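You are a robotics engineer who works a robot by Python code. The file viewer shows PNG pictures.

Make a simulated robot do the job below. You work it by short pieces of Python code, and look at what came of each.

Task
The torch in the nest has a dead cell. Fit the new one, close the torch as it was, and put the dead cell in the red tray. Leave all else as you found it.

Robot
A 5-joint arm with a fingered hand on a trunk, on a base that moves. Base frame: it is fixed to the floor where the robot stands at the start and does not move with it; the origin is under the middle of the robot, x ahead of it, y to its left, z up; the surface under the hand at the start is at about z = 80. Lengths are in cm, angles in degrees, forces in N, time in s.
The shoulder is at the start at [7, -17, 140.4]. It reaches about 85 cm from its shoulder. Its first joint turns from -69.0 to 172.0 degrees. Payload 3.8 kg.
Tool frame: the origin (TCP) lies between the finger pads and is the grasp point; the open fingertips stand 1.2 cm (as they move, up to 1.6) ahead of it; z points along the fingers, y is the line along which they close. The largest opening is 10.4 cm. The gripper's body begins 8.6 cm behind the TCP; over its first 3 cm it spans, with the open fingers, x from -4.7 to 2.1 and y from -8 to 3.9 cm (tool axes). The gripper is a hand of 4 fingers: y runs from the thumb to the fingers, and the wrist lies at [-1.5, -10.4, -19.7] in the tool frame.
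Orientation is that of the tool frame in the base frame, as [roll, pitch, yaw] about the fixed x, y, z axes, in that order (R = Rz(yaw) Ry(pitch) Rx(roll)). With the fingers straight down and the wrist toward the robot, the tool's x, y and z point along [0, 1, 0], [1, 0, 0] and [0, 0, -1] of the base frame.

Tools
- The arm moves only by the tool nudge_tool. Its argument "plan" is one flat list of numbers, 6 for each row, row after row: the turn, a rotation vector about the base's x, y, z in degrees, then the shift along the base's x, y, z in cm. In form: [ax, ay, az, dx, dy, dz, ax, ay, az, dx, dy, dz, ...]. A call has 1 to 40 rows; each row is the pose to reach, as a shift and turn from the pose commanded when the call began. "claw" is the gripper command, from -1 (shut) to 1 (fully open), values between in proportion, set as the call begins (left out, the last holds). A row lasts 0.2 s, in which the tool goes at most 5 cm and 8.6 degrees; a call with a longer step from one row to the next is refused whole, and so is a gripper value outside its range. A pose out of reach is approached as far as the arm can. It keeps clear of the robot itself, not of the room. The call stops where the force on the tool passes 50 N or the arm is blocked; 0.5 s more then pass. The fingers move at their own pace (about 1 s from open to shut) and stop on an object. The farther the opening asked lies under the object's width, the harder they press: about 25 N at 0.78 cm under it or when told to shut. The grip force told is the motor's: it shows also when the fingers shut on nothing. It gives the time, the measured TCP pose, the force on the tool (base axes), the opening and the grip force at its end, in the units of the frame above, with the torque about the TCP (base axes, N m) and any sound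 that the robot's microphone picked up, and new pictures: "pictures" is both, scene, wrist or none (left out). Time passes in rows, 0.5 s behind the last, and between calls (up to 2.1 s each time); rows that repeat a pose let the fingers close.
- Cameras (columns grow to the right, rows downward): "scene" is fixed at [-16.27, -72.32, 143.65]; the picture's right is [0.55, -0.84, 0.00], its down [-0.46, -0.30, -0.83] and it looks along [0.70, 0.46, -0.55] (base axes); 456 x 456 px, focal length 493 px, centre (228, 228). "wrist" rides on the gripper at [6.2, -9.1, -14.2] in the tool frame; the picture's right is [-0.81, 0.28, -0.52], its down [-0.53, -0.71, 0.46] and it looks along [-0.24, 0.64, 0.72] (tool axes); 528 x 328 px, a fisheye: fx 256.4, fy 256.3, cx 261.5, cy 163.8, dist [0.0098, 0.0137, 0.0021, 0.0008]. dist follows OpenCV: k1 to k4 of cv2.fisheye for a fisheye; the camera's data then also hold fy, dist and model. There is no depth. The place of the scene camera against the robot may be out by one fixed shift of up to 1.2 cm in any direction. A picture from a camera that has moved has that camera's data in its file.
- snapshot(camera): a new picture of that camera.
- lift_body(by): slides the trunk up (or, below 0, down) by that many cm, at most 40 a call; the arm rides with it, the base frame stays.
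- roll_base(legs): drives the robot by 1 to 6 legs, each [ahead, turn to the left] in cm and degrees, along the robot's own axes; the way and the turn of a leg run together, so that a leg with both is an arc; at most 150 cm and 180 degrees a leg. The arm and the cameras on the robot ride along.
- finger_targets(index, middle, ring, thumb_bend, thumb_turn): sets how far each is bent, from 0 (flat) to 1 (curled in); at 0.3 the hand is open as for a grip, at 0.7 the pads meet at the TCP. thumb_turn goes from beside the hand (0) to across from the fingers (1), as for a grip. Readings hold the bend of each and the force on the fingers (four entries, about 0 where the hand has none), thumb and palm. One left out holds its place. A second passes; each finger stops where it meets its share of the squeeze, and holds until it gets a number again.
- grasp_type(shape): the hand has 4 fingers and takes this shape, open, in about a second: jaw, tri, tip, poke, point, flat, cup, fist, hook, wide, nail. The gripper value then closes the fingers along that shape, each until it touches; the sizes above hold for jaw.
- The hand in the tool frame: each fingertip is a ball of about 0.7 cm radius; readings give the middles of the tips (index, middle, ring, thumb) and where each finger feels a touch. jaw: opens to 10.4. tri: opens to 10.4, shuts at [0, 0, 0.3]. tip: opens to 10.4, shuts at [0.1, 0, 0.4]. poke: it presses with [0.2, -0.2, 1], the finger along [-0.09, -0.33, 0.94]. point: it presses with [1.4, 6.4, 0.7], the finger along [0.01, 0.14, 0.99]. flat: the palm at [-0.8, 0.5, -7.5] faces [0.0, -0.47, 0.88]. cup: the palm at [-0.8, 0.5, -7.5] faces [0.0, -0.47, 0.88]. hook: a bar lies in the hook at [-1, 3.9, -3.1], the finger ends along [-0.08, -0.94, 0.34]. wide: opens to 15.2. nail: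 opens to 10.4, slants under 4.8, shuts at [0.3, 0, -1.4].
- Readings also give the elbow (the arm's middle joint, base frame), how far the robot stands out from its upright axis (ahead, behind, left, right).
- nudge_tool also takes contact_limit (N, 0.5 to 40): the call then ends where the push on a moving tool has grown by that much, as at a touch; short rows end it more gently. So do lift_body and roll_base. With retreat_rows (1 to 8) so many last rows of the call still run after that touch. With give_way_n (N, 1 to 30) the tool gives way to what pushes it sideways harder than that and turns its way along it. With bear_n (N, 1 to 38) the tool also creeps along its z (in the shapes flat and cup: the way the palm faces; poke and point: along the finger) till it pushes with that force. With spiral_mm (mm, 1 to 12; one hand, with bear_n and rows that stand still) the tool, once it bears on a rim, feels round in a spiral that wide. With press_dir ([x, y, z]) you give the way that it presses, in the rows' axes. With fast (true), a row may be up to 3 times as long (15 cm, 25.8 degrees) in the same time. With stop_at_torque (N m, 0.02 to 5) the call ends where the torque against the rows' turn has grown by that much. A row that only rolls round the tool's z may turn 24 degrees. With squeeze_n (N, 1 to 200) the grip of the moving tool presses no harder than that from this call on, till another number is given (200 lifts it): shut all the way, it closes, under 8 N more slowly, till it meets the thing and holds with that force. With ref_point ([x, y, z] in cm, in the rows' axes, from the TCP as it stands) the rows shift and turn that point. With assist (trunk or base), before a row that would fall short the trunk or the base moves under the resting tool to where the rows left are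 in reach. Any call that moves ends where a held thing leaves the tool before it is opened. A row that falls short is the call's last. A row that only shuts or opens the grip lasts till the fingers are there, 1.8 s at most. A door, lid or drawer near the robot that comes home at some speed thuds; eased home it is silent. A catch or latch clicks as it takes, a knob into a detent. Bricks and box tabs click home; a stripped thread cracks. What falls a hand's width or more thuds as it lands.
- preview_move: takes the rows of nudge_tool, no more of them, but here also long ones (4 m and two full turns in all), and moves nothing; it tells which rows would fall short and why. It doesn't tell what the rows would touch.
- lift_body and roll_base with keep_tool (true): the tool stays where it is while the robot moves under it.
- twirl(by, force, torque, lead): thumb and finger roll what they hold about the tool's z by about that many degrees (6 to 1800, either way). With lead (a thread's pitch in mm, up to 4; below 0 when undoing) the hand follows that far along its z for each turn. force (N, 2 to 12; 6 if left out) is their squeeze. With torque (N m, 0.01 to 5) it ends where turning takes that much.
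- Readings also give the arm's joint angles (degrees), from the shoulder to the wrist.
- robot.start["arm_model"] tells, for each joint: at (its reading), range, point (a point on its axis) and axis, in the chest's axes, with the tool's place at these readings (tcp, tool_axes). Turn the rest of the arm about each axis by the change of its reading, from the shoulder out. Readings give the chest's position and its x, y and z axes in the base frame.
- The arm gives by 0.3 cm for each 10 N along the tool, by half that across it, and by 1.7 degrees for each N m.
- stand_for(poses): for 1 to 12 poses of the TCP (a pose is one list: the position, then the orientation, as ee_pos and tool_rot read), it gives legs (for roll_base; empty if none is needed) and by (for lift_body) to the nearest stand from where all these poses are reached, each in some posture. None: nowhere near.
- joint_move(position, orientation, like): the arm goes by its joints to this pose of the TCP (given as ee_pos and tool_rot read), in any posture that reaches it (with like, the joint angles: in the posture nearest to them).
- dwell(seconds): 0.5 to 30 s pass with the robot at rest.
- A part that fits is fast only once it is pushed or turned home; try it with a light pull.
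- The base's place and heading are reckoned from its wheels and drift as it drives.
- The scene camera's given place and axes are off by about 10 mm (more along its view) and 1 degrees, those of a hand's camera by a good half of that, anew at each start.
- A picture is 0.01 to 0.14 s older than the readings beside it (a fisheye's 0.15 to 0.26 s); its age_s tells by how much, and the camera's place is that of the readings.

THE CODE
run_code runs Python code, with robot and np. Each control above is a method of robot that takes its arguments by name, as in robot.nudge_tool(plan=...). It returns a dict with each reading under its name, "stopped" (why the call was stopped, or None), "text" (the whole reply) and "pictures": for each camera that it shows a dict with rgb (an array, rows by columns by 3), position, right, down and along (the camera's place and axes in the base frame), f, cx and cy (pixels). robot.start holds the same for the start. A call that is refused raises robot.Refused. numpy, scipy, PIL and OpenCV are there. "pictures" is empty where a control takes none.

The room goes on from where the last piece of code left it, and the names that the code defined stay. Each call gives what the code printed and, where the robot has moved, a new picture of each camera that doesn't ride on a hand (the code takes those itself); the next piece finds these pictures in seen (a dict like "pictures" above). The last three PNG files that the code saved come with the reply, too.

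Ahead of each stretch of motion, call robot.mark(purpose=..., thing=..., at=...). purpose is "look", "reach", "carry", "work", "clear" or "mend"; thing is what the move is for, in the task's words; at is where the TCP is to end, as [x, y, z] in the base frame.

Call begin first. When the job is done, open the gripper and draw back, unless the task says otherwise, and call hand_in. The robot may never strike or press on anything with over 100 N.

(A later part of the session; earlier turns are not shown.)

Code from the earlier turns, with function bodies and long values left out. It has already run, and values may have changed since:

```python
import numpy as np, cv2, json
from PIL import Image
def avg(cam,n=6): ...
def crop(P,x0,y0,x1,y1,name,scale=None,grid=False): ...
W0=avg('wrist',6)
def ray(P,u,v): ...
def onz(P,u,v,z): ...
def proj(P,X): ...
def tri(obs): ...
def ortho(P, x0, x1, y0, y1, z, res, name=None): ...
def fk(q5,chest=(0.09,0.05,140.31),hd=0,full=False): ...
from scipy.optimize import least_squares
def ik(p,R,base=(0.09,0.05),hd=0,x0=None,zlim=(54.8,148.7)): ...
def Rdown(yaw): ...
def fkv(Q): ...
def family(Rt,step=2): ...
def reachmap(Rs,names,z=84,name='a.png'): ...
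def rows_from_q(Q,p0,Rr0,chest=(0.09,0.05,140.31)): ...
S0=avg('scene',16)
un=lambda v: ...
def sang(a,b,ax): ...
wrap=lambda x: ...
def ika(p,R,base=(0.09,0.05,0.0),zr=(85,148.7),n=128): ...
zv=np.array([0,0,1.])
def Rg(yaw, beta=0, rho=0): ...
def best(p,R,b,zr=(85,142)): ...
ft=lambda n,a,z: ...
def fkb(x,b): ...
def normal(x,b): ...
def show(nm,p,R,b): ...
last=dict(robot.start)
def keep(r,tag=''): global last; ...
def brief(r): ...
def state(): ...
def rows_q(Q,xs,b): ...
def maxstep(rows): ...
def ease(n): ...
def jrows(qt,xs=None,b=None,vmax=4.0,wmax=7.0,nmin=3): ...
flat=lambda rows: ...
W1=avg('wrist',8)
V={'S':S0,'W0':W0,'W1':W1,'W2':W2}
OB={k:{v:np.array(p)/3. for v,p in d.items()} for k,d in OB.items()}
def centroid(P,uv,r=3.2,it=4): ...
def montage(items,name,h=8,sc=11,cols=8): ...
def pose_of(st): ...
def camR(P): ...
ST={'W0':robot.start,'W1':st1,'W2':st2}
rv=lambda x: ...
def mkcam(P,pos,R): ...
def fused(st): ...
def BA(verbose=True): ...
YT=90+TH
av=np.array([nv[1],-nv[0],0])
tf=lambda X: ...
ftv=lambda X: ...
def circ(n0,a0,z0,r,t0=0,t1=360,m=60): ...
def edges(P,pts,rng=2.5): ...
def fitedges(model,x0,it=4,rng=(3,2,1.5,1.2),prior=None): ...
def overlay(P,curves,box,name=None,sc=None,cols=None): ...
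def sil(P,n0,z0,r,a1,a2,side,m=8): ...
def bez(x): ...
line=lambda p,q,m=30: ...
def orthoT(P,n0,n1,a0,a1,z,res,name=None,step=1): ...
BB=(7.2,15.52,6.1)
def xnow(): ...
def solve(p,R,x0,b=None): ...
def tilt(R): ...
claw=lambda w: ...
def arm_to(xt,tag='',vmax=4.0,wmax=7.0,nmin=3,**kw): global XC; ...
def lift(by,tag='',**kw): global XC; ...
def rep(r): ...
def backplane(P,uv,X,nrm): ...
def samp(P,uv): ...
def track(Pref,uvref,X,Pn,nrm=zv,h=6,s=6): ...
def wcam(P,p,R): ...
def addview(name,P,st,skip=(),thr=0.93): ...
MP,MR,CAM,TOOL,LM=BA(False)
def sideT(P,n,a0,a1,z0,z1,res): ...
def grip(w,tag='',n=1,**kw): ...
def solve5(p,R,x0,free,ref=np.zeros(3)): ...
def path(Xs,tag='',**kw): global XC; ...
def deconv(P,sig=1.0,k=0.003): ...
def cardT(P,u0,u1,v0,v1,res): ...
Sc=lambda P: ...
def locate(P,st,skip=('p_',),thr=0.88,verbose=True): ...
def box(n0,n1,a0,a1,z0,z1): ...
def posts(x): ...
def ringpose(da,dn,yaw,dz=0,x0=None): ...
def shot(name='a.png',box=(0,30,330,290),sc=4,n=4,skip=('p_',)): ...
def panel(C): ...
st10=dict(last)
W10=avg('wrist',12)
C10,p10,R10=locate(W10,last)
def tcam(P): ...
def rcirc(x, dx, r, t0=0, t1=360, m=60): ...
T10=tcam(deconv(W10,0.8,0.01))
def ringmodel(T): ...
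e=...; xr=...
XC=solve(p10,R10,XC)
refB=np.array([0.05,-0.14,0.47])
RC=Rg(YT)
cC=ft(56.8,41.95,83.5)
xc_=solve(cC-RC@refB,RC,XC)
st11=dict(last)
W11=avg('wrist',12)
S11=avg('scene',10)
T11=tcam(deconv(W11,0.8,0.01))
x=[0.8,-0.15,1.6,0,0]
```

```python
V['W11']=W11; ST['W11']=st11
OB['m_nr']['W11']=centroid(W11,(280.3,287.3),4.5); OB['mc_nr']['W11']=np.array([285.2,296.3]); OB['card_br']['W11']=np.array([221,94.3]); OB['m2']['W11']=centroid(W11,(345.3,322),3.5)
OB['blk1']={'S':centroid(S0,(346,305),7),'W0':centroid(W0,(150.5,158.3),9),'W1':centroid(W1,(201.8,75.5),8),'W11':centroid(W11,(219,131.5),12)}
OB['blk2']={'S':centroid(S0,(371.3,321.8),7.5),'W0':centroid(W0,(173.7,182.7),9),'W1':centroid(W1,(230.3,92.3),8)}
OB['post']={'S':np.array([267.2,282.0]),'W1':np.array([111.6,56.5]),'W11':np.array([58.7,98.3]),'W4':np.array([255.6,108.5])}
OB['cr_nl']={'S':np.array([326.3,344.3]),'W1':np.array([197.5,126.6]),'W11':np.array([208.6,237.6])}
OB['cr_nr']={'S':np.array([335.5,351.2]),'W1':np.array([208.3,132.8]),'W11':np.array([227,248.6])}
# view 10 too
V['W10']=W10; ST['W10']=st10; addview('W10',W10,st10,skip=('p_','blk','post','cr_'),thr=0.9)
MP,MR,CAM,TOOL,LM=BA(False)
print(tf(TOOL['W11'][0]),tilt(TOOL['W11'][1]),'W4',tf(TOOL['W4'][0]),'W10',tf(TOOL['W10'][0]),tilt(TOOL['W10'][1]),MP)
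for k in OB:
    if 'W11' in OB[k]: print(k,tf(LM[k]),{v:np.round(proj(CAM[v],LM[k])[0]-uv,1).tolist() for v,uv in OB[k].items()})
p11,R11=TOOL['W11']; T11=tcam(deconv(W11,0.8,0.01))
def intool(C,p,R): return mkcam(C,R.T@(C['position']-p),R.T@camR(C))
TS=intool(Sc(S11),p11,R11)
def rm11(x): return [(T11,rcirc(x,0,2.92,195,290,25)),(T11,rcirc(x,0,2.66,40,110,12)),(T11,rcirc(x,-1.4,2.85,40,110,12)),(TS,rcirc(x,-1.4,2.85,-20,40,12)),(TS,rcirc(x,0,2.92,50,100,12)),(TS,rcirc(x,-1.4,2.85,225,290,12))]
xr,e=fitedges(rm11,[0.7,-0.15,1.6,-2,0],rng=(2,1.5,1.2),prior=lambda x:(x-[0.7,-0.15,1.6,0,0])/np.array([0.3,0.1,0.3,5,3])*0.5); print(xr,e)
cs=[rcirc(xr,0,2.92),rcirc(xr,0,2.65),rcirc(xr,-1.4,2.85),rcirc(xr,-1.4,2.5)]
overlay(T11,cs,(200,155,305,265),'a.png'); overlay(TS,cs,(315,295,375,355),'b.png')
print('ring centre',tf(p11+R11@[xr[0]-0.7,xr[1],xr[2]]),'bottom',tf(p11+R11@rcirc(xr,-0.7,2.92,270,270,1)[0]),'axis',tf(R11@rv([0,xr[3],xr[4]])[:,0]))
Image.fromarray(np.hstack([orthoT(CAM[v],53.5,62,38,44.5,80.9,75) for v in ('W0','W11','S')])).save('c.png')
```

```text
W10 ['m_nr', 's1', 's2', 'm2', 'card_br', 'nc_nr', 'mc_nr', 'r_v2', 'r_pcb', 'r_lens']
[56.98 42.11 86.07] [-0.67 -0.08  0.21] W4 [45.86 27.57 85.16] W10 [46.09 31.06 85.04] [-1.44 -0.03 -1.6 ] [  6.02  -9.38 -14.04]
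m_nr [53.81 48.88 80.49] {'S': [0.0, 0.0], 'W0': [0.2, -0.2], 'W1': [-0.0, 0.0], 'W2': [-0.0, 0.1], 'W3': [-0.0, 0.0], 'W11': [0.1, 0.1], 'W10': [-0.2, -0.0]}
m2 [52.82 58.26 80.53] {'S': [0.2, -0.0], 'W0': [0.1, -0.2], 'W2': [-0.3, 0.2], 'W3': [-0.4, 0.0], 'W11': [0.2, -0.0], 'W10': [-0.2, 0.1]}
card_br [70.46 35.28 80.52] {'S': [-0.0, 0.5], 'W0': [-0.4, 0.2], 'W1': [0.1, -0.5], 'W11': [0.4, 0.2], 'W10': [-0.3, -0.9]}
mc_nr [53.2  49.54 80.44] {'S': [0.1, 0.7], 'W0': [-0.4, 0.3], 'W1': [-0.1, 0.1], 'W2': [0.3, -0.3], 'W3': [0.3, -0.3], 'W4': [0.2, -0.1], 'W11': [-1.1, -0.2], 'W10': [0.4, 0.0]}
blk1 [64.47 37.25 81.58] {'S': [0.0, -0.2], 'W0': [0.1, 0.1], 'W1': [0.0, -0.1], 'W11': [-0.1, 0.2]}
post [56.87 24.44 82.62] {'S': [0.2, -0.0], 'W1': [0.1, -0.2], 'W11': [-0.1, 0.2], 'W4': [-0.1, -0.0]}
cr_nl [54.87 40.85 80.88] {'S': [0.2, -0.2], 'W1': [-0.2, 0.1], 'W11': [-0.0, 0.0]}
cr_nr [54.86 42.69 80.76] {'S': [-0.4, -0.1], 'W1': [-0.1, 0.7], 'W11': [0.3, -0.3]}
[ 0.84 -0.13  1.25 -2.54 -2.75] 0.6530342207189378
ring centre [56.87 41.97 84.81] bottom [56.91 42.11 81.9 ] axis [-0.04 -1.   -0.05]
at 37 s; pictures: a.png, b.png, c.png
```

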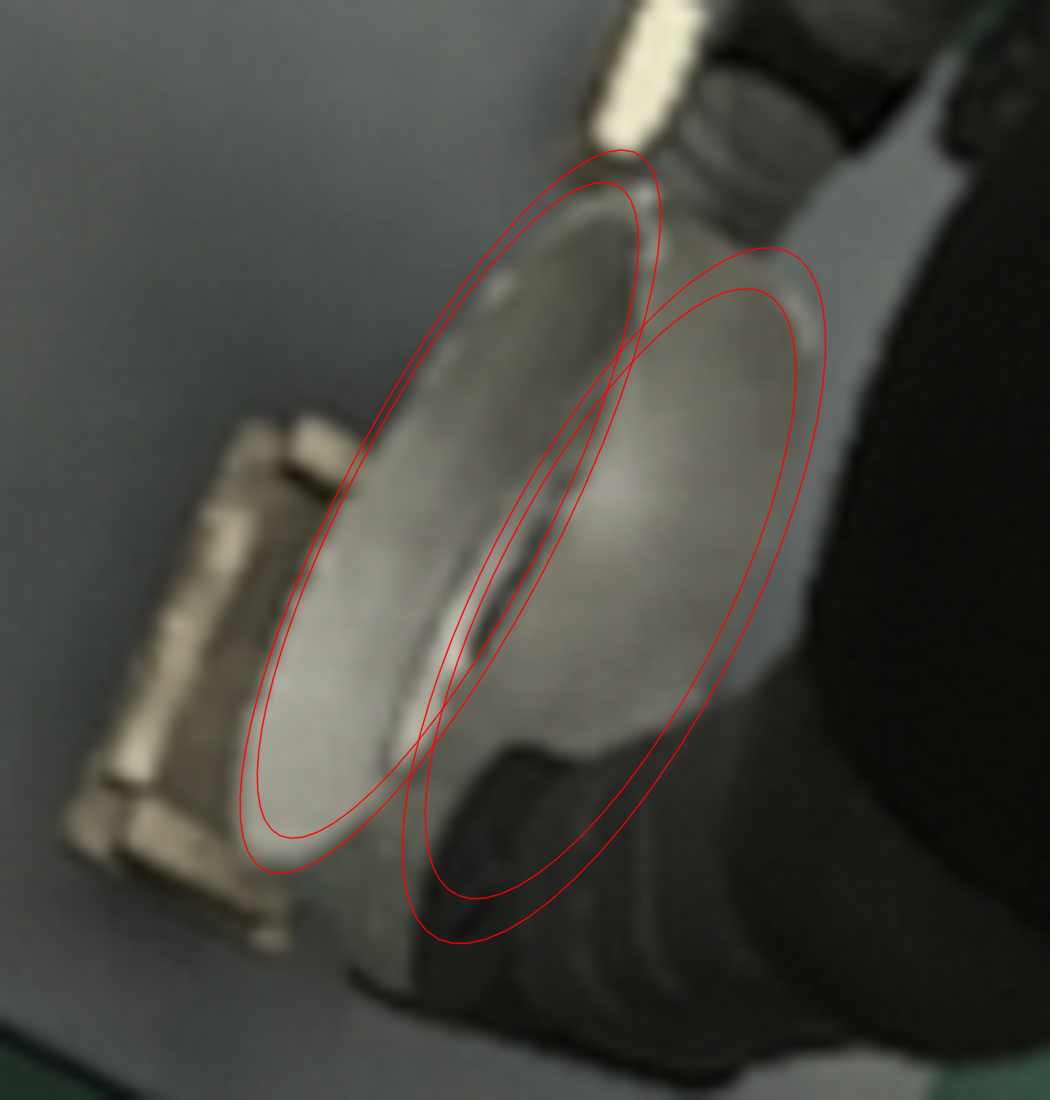

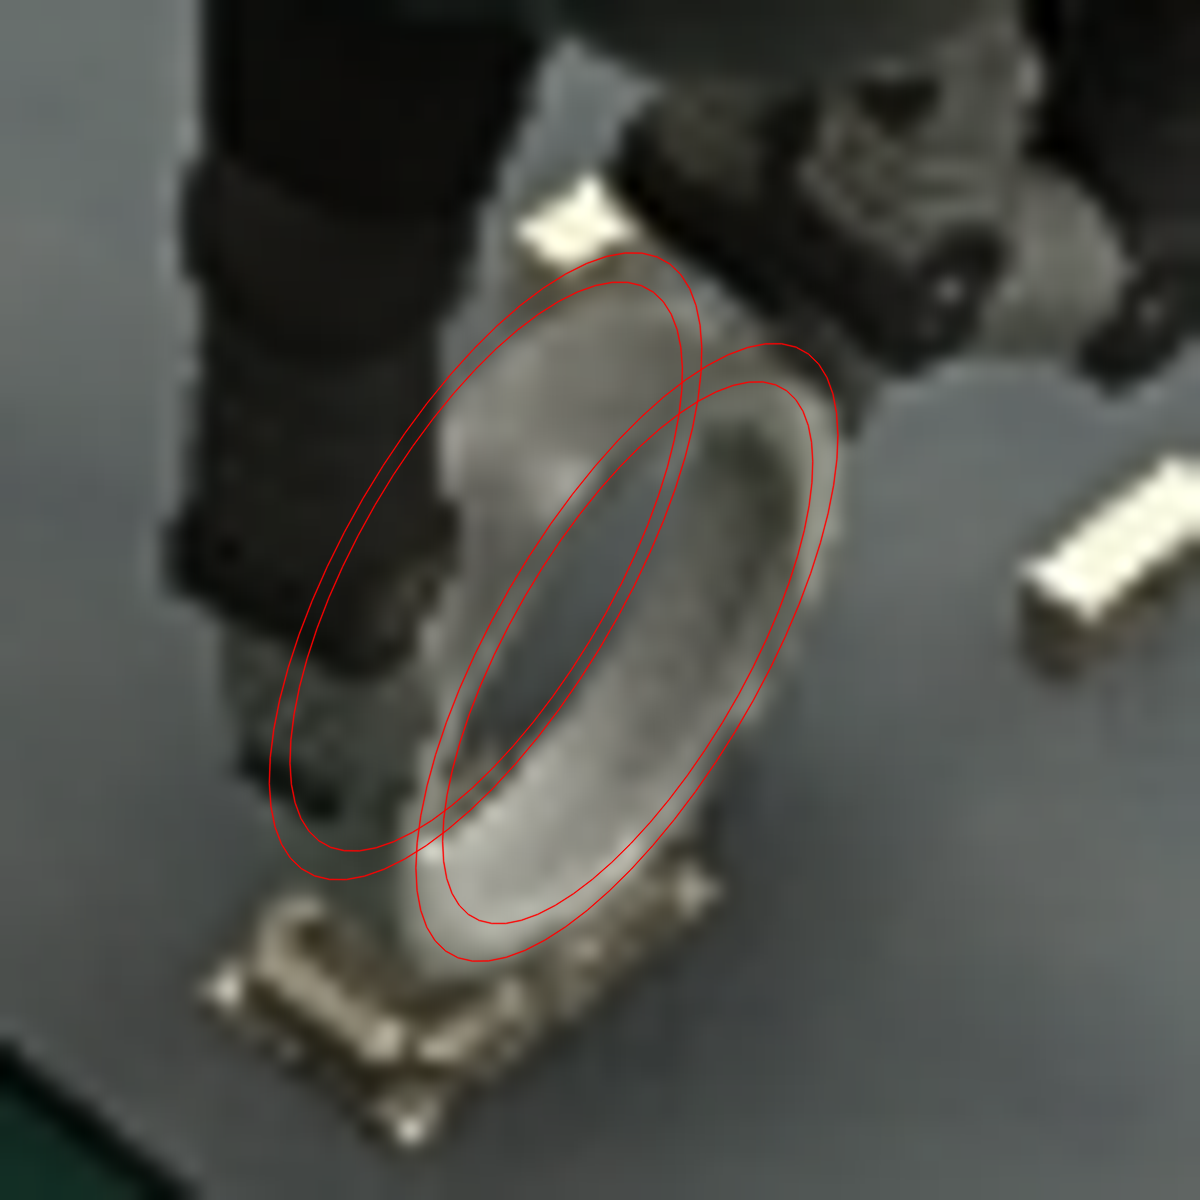

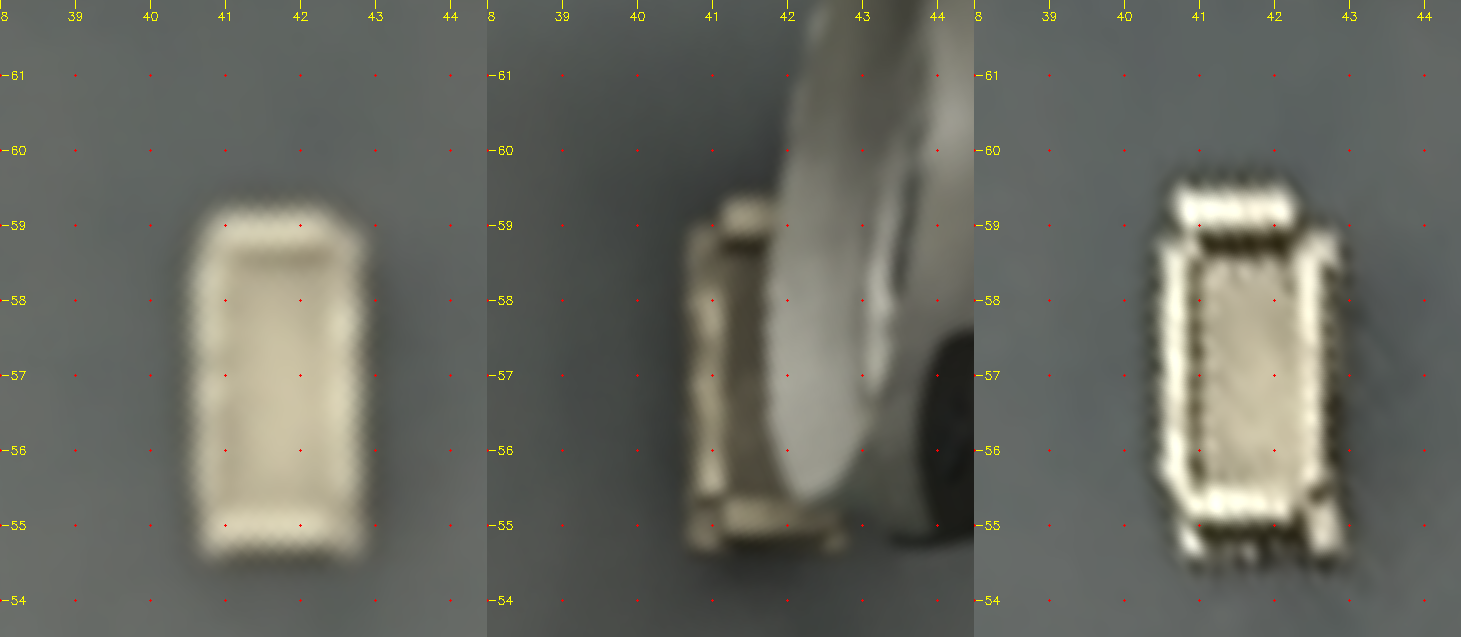

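```python
def curve_res(P,curve,pts):
    uv=proj(P,curve); out=[]
    for q in pts:
        A=uv[:-1]; B=uv[1:]-A; t=np.clip(((q-A)*B).sum(1)/np.maximum((B*B).sum(1),1e-12),0,1); D=q-(A+t[:,None]*B); i=np.argmin((D*D).sum(1))
        out.append(np.sign(B[i,0]*D[i,1]-B[i,1]*D[i,0])*np.linalg.norm(D[i]))
    return out
w_=lambda L:np.array(L)/10+[200,155]; s_=lambda L:np.array(L)/20+[315,295]
def rres(x):
    c=lambda dx,r:rcirc(x,dx,r,m=120)
    r=curve_res(T11,c(0,2.92),w_([(630,186),(500,277),(318,545),(250,690),(230,810),(265,868)]))+curve_res(T11,c(0,2.66),w_([(640,290),(545,560),(482,655)]))
    r+=curve_res(T11,c(-1.35,2.8),w_([(815,340),(790,490),(722,680)]))
    r+=curve_res(TS,c(0,2.92),s_([(450,400),(520,320),(620,275)]))+curve_res(TS,c(-1.35,2.8),s_([(838,480),(820,610),(770,720),(680,850),(560,950),(470,980),(408,935)]))
    return np.r_[r,(x-[0.7,-0.15,1.6,0,0])/np.array([0.3,0.1,0.3,5,3])*0.4]
s=least_squares(rres,[0.8,-0.15,1.6,0,0],loss='soft_l1',f_scale=0.5); xr=s.x; print(xr,s.fun)
cs=[rcirc(xr,0,2.92),rcirc(xr,0,2.65),rcirc(xr,-1.35,2.8),rcirc(xr,-1.4,2.5)]
overlay(T11,cs,(200,155,305,265),'a.png'); overlay(TS,cs,(315,295,375,355),'b.png')
print('ring centre',tf(p11+R11@[xr[0]-0.7,xr[1],xr[2]]),'bottom',tf(p11+R11@rcirc(xr,-0.7,2.92,270,270,1)[0]),'axis',tf(R11@rv([0,xr[3],xr[4]])[:,0]))
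```

```text
[ 0.72 -0.17  1.48 -1.63 -0.15] [ 0.5   0.04 -0.14 -0.55  0.25  1.13  0.47 -0.49 -0.09 -0.04  0.38 -1.12  0.35  0.98  0.75 -0.31  0.24  0.36  0.46  0.19  0.09  0.12  0.02 -0.08
 -0.16 -0.13 -0.02]
ring centre [56.83 42.1  84.59] bottom [56.86 42.18 81.67] axis [ 0.   -1.   -0.03]
at 37 s; pictures: a.png, b.png
```

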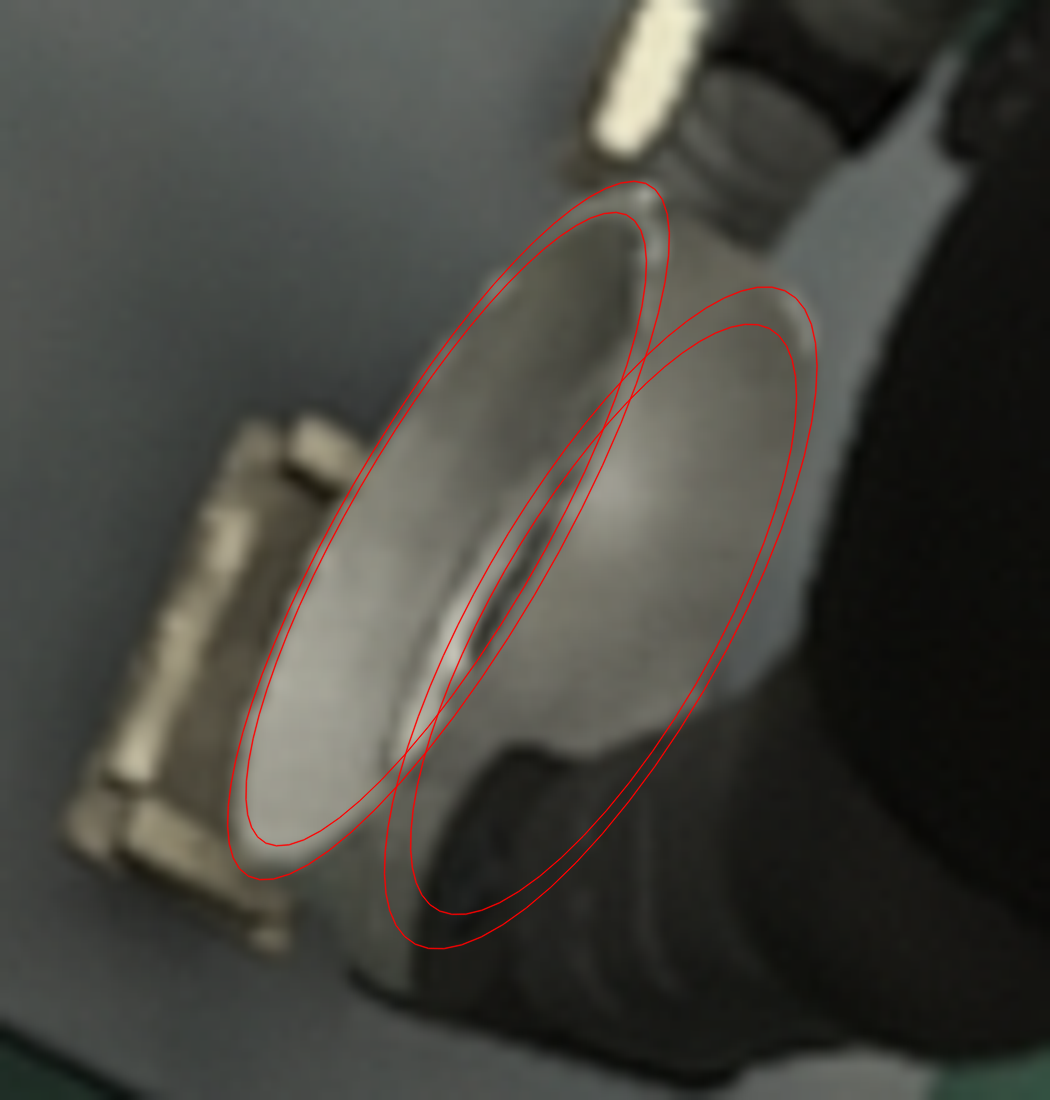

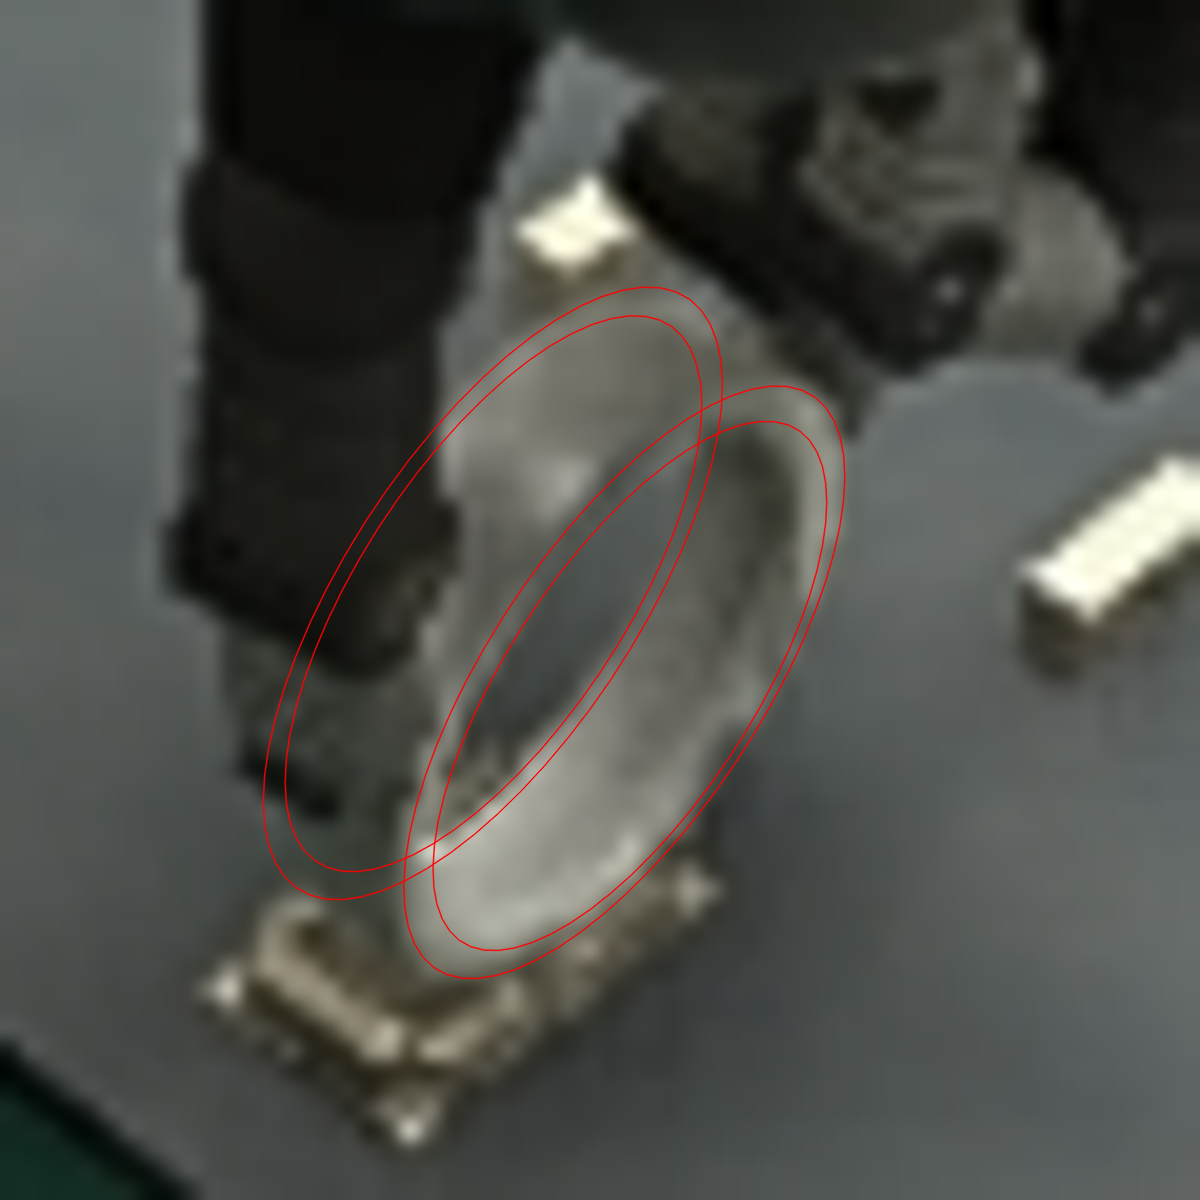

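```python
XC=solve(p11,R11,XC)
xt=solve(p11-av*0.38,R11,XC); print(xt-XC)
r=arm_to(xt,'align',nmin=2)
r=lift(-1.0,'seat',contact_limit=2.5)
W12=avg('wrist',6); C12,p12,R12=locate(W12,last); S12=avg('scene',6)
crop(deconv(W12,0.8,0.01),195,150,305,270,'a.png'); crop(S12,305,285,385,365,'b.png',grid=True)
```

```text
[ 0.03 -0.14  1.05 -1.05 -0.15  0.38]
[align] t=37.9 stop=None cmd [56.98 41.73 85.69] [-0.67 -0.08  0.21] meas [56.89 41.69 85.79] [-0.65  0.1   0.1 ] F(n,a,z) [-1.69 -0.46  1.9 ] T [-0.02 -0.03 -0.01] w 4.17 gf 19.8 chest 124.56
     tips [[-0.06, 2.89, 0.44], [-0.89, -0.17, -5.92], [-2.5, -0.52, -6.52], [0.0, -3.22, 0.33]] ff [18.7, 0.1, 0.0, 0.0, 17.3, 0.0] {'touch': [[-0.01, 2.44, 0.54], None, None, [0.02, -2.81, 0.65]], "joints allow a turn about the tool's z of": [0.0, 0.0]}
[seat] t=38.8 stop=the force on the tool changed by as much as was asked; the commanded pose is now the measured one cmd [56.98 41.73 85.69] [-0.67 -0.08  0.21] meas [56.88 41.7  85.7 ] [-0.54  0.18  0.1 ] F(n,a,z) [ 0.07 -0.12 -0.8 ] T [ 0.    0.01 -0.04] w 4.17 gf 20.1 chest 124.61
     tips [[-0.06, 2.89, 0.44], [-0.89, -0.17, -5.92], [-2.5, -0.52, -6.52], [0.0, -3.22, 0.33]] ff [18.9, 0.0, 0.0, 0.0, 16.3, 0.0] {'touch': [[-0.02, 2.46, 0.59], None, None, [-0.01, -2.82, 0.56]]}
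locate 6 pts rms 0.16 [56.91 41.64 85.77] [-0.65  0.13  0.08]
at 39 s; pictures: scene, a.png, b.png
```

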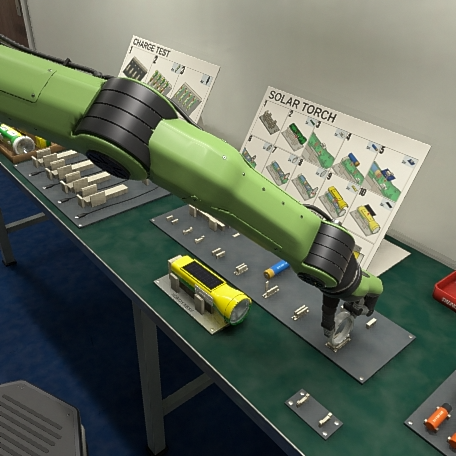

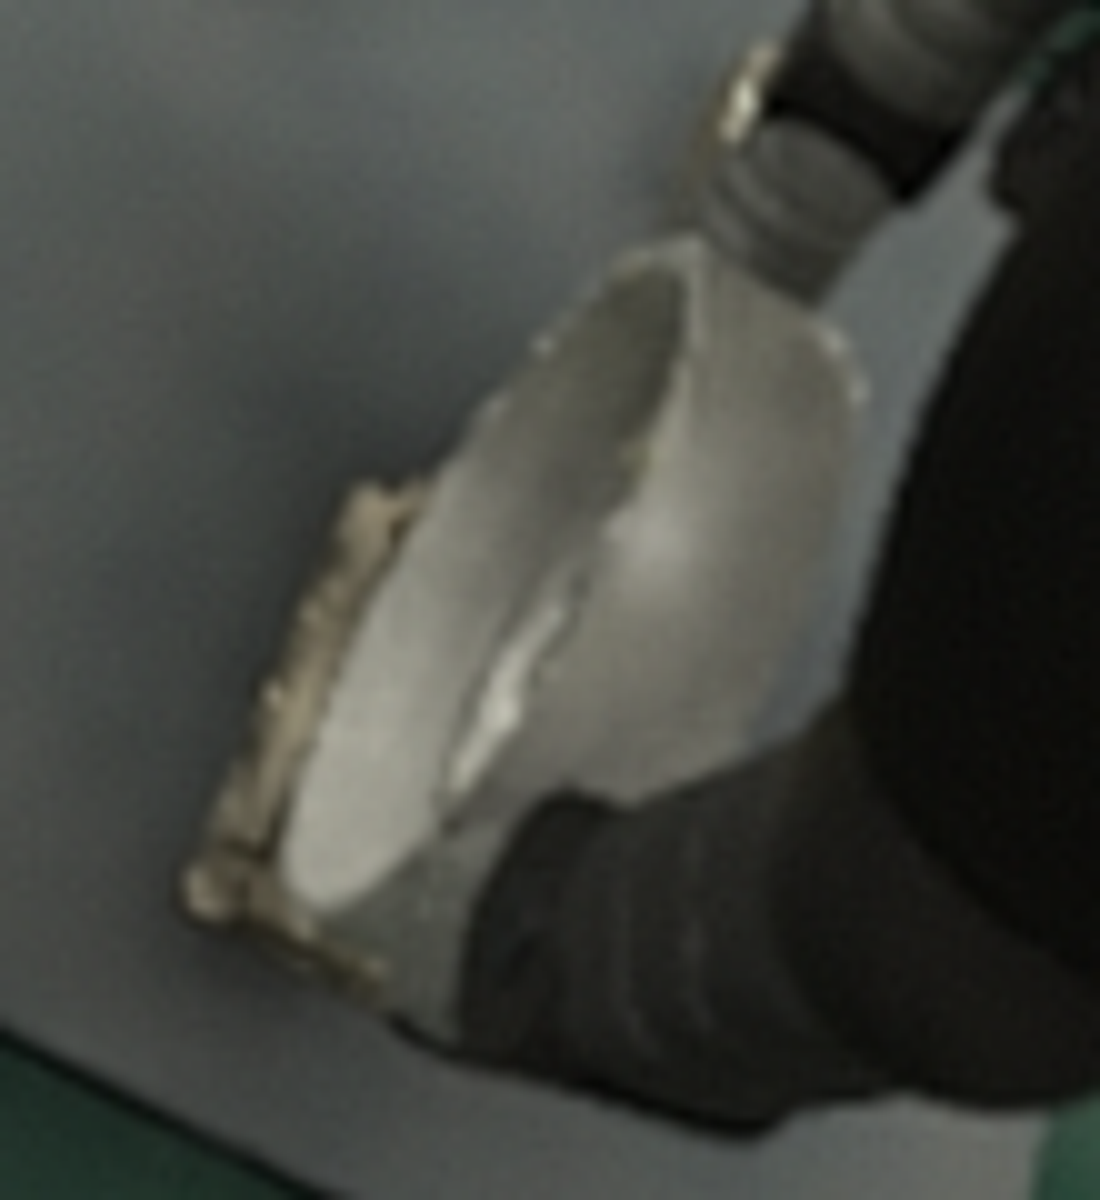

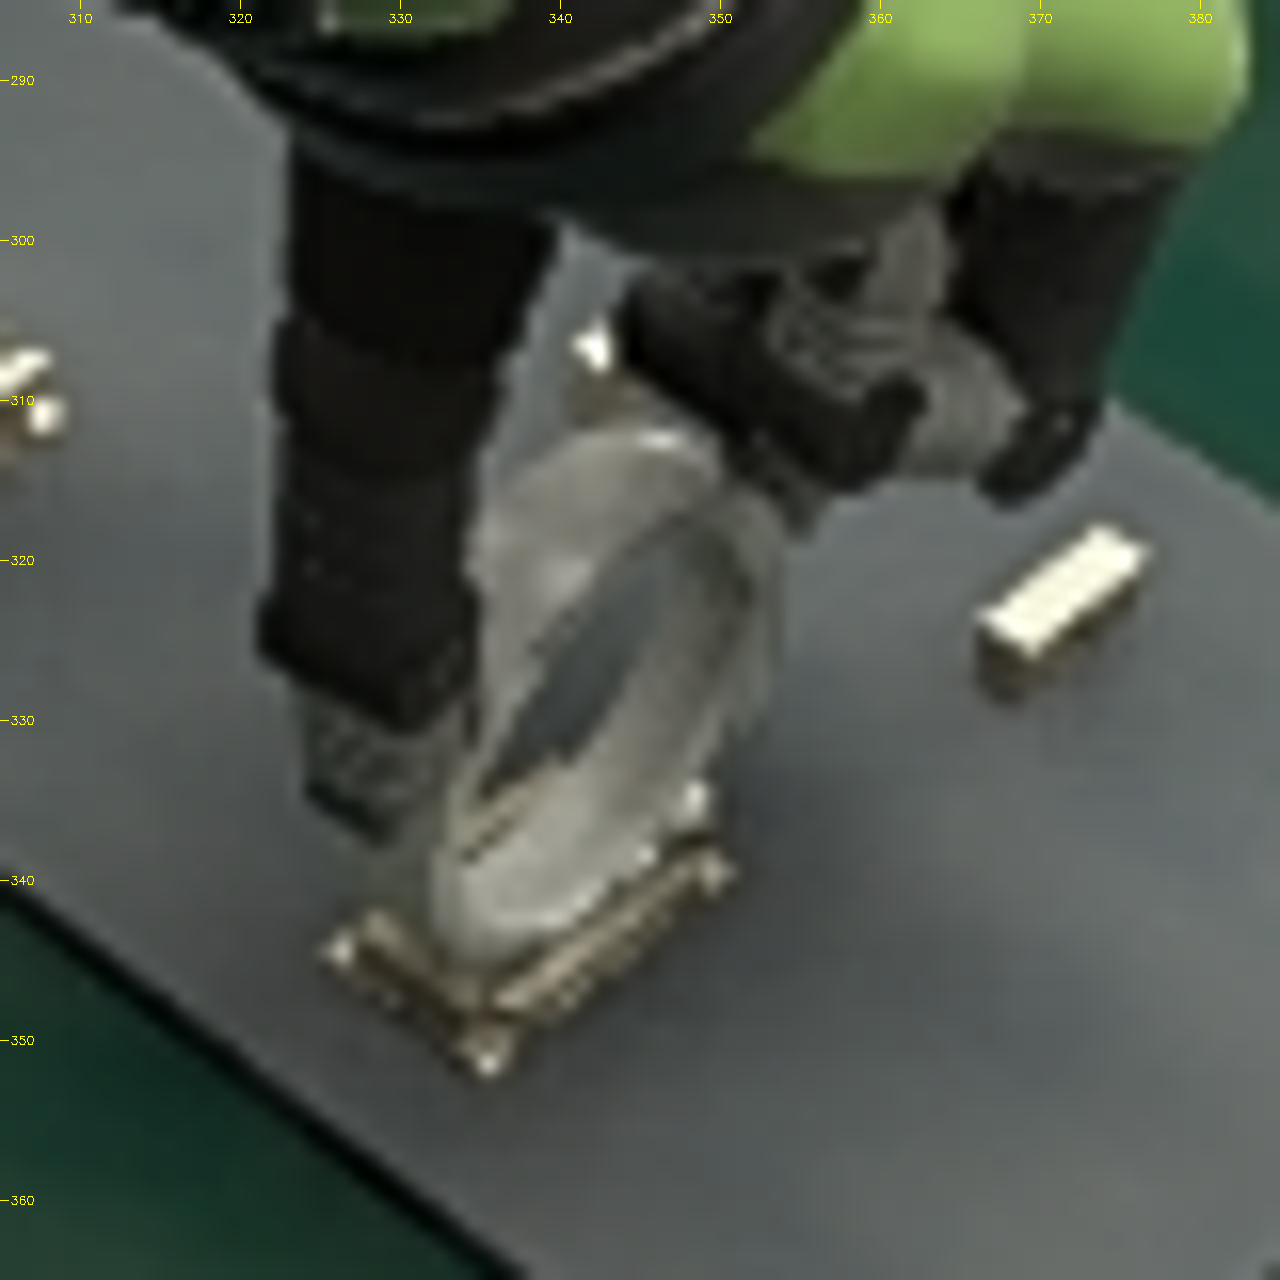

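```python
XC=solve(p12,R12,XC)
r=lift(-0.85,'seat',contact_limit=4.5)
W12=avg('wrist',6); C12,p12,R12=locate(W12,last); S12=avg('scene',6)
crop(deconv(W12,0.8,0.01),195,150,305,270,'a.png'); crop(S12,305,285,385,365,'b.png',grid=True)
```

```text
[seat] t=40.0 stop=the force on the tool changed by as much as was asked; the commanded pose is now the measured one cmd [56.91 41.64 85.77] [-0.65  0.13  0.08] meas [56.8  41.8  85.49] [-0.54  0.22  0.07] F(n,a,z) [-0.51  0.04  1.3 ] T [-0.02  0.01 -0.02] w 4.14 gf 19.9 chest 124.27
     tips [[-0.06, 2.89, 0.44], [-0.89, -0.17, -5.92], [-2.5, -0.52, -6.52], [0.0, -3.22, 0.33]] ff [19.0, 0.1, 0.1, 0.0, 16.2, 0.1] {'touch': [[0.07, 2.45, 0.5], None, None, [-0.07, -2.84, 0.54]]}
locate 6 pts rms 0.10 [56.91 41.77 85.48] [-0.66  0.1   0.1 ]
at 40 s; pictures: scene, a.png, b.png
```

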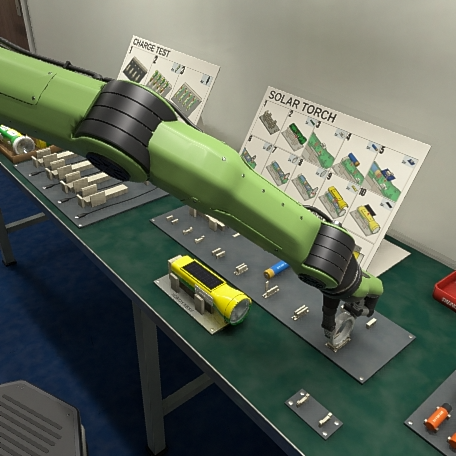

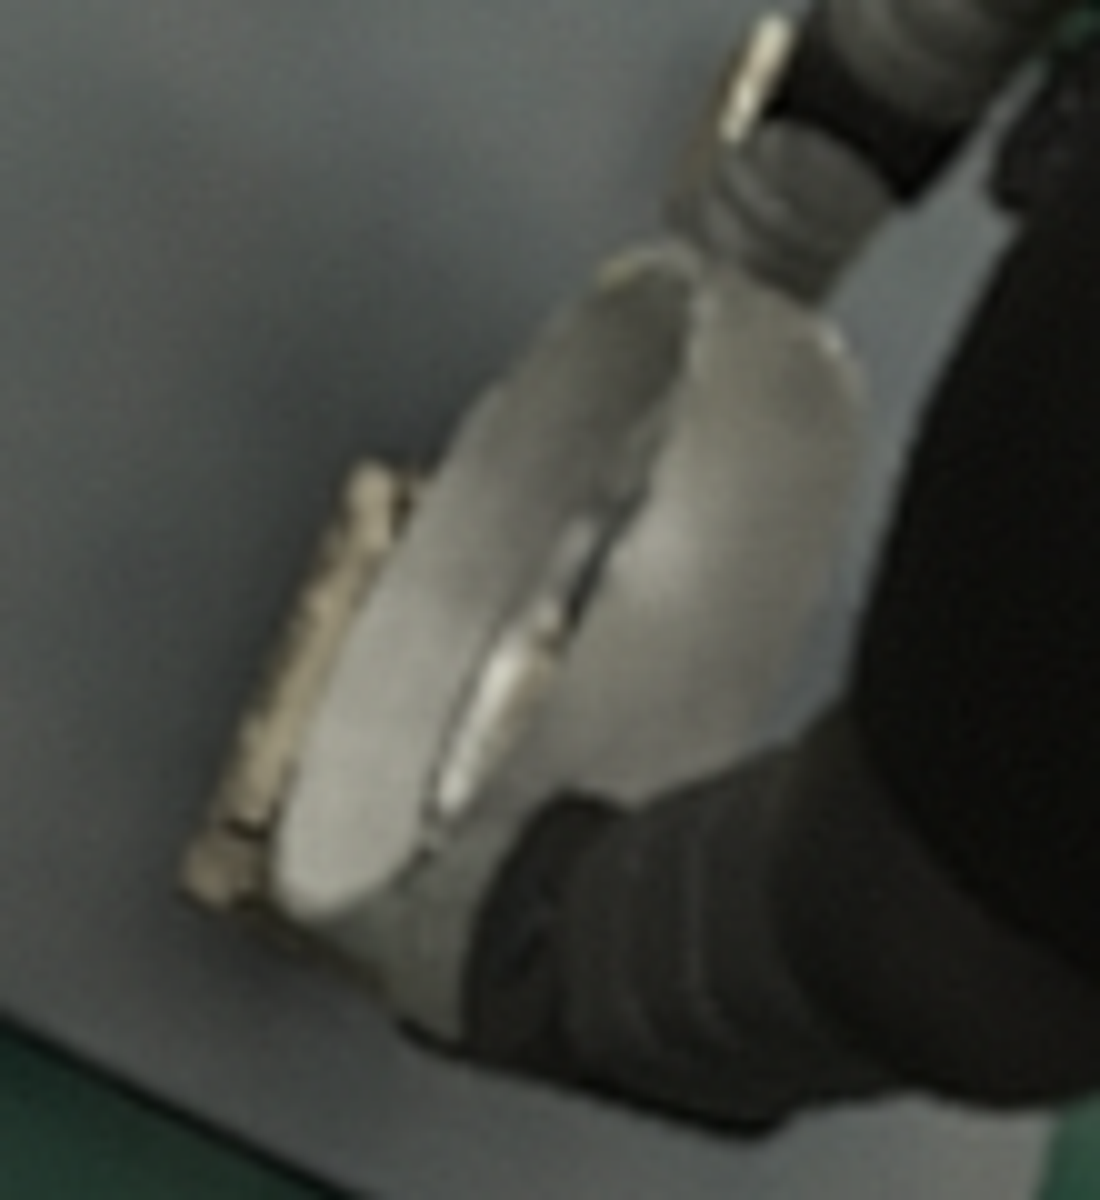

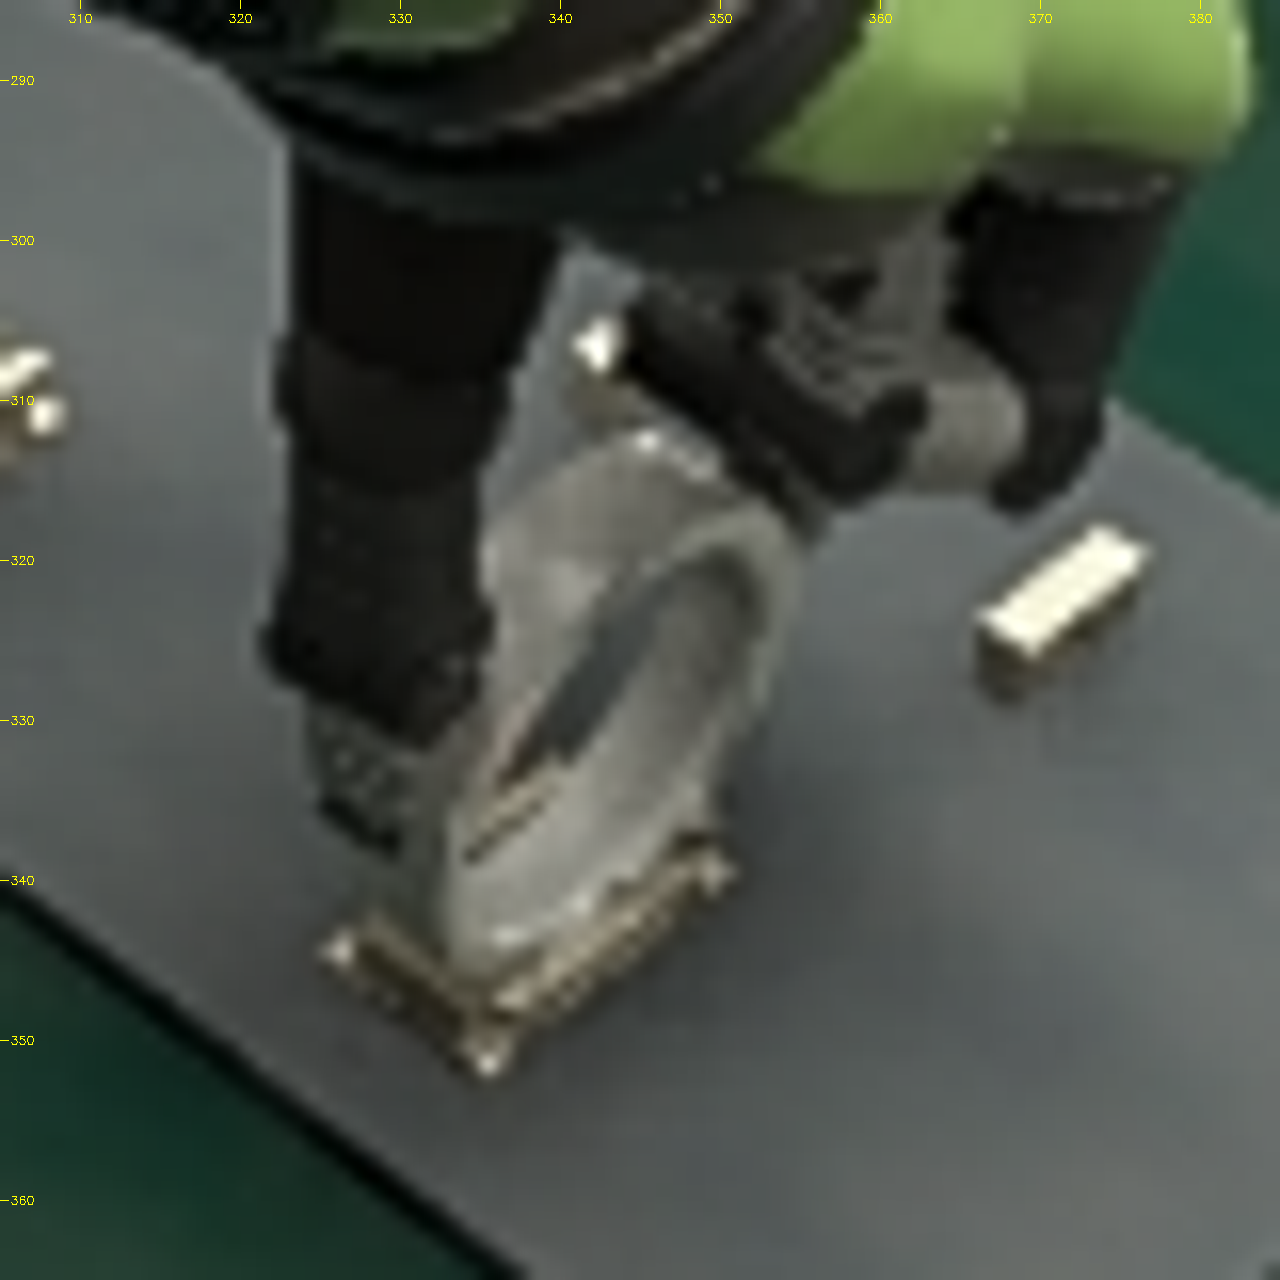

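```python
XC=solve(p12,R12,XC); XRING=XC.copy(); pRING,RRING=p12,R12
robot.mark(purpose='clear',thing="torch's bezel ring",at=[float(v) for v in p12+zv*17])
r=grip(7.6,'release ring',n=2)
W13=avg('wrist',8); S13=avg('scene',8); st13=dict(last)
crop(deconv(W13,0.8,0.01),195,150,305,270,'a.png'); crop(S13,305,285,385,365,'b.png',grid=True)
```

```text
[release ring] t=42.0 stop=None cmd [56.91 41.77 85.48] [-0.66  0.1   0.1 ] meas [56.95 41.69 85.48] [-0.65  0.15  0.15] F(n,a,z) [ 0.29 -0.08  1.3 ] T [-0.01  0.02 -0.03] w 7.52 gf 0.1 chest 124.26
     tips [[0.03, 4.55, 0.4], [-0.96, -0.42, -4.69], [-2.45, -0.7, -5.61], [-0.03, -4.6, 0.34]] ff [0.1, 0.0, 0.0, 0.0, 0.0, 0.1] {'mean force': [0.01, -0.11, 0.62], "joints allow a turn about the tool's z of": [0.0, 0.0]}
at 42 s; pictures: scene, a.png, b.png
```

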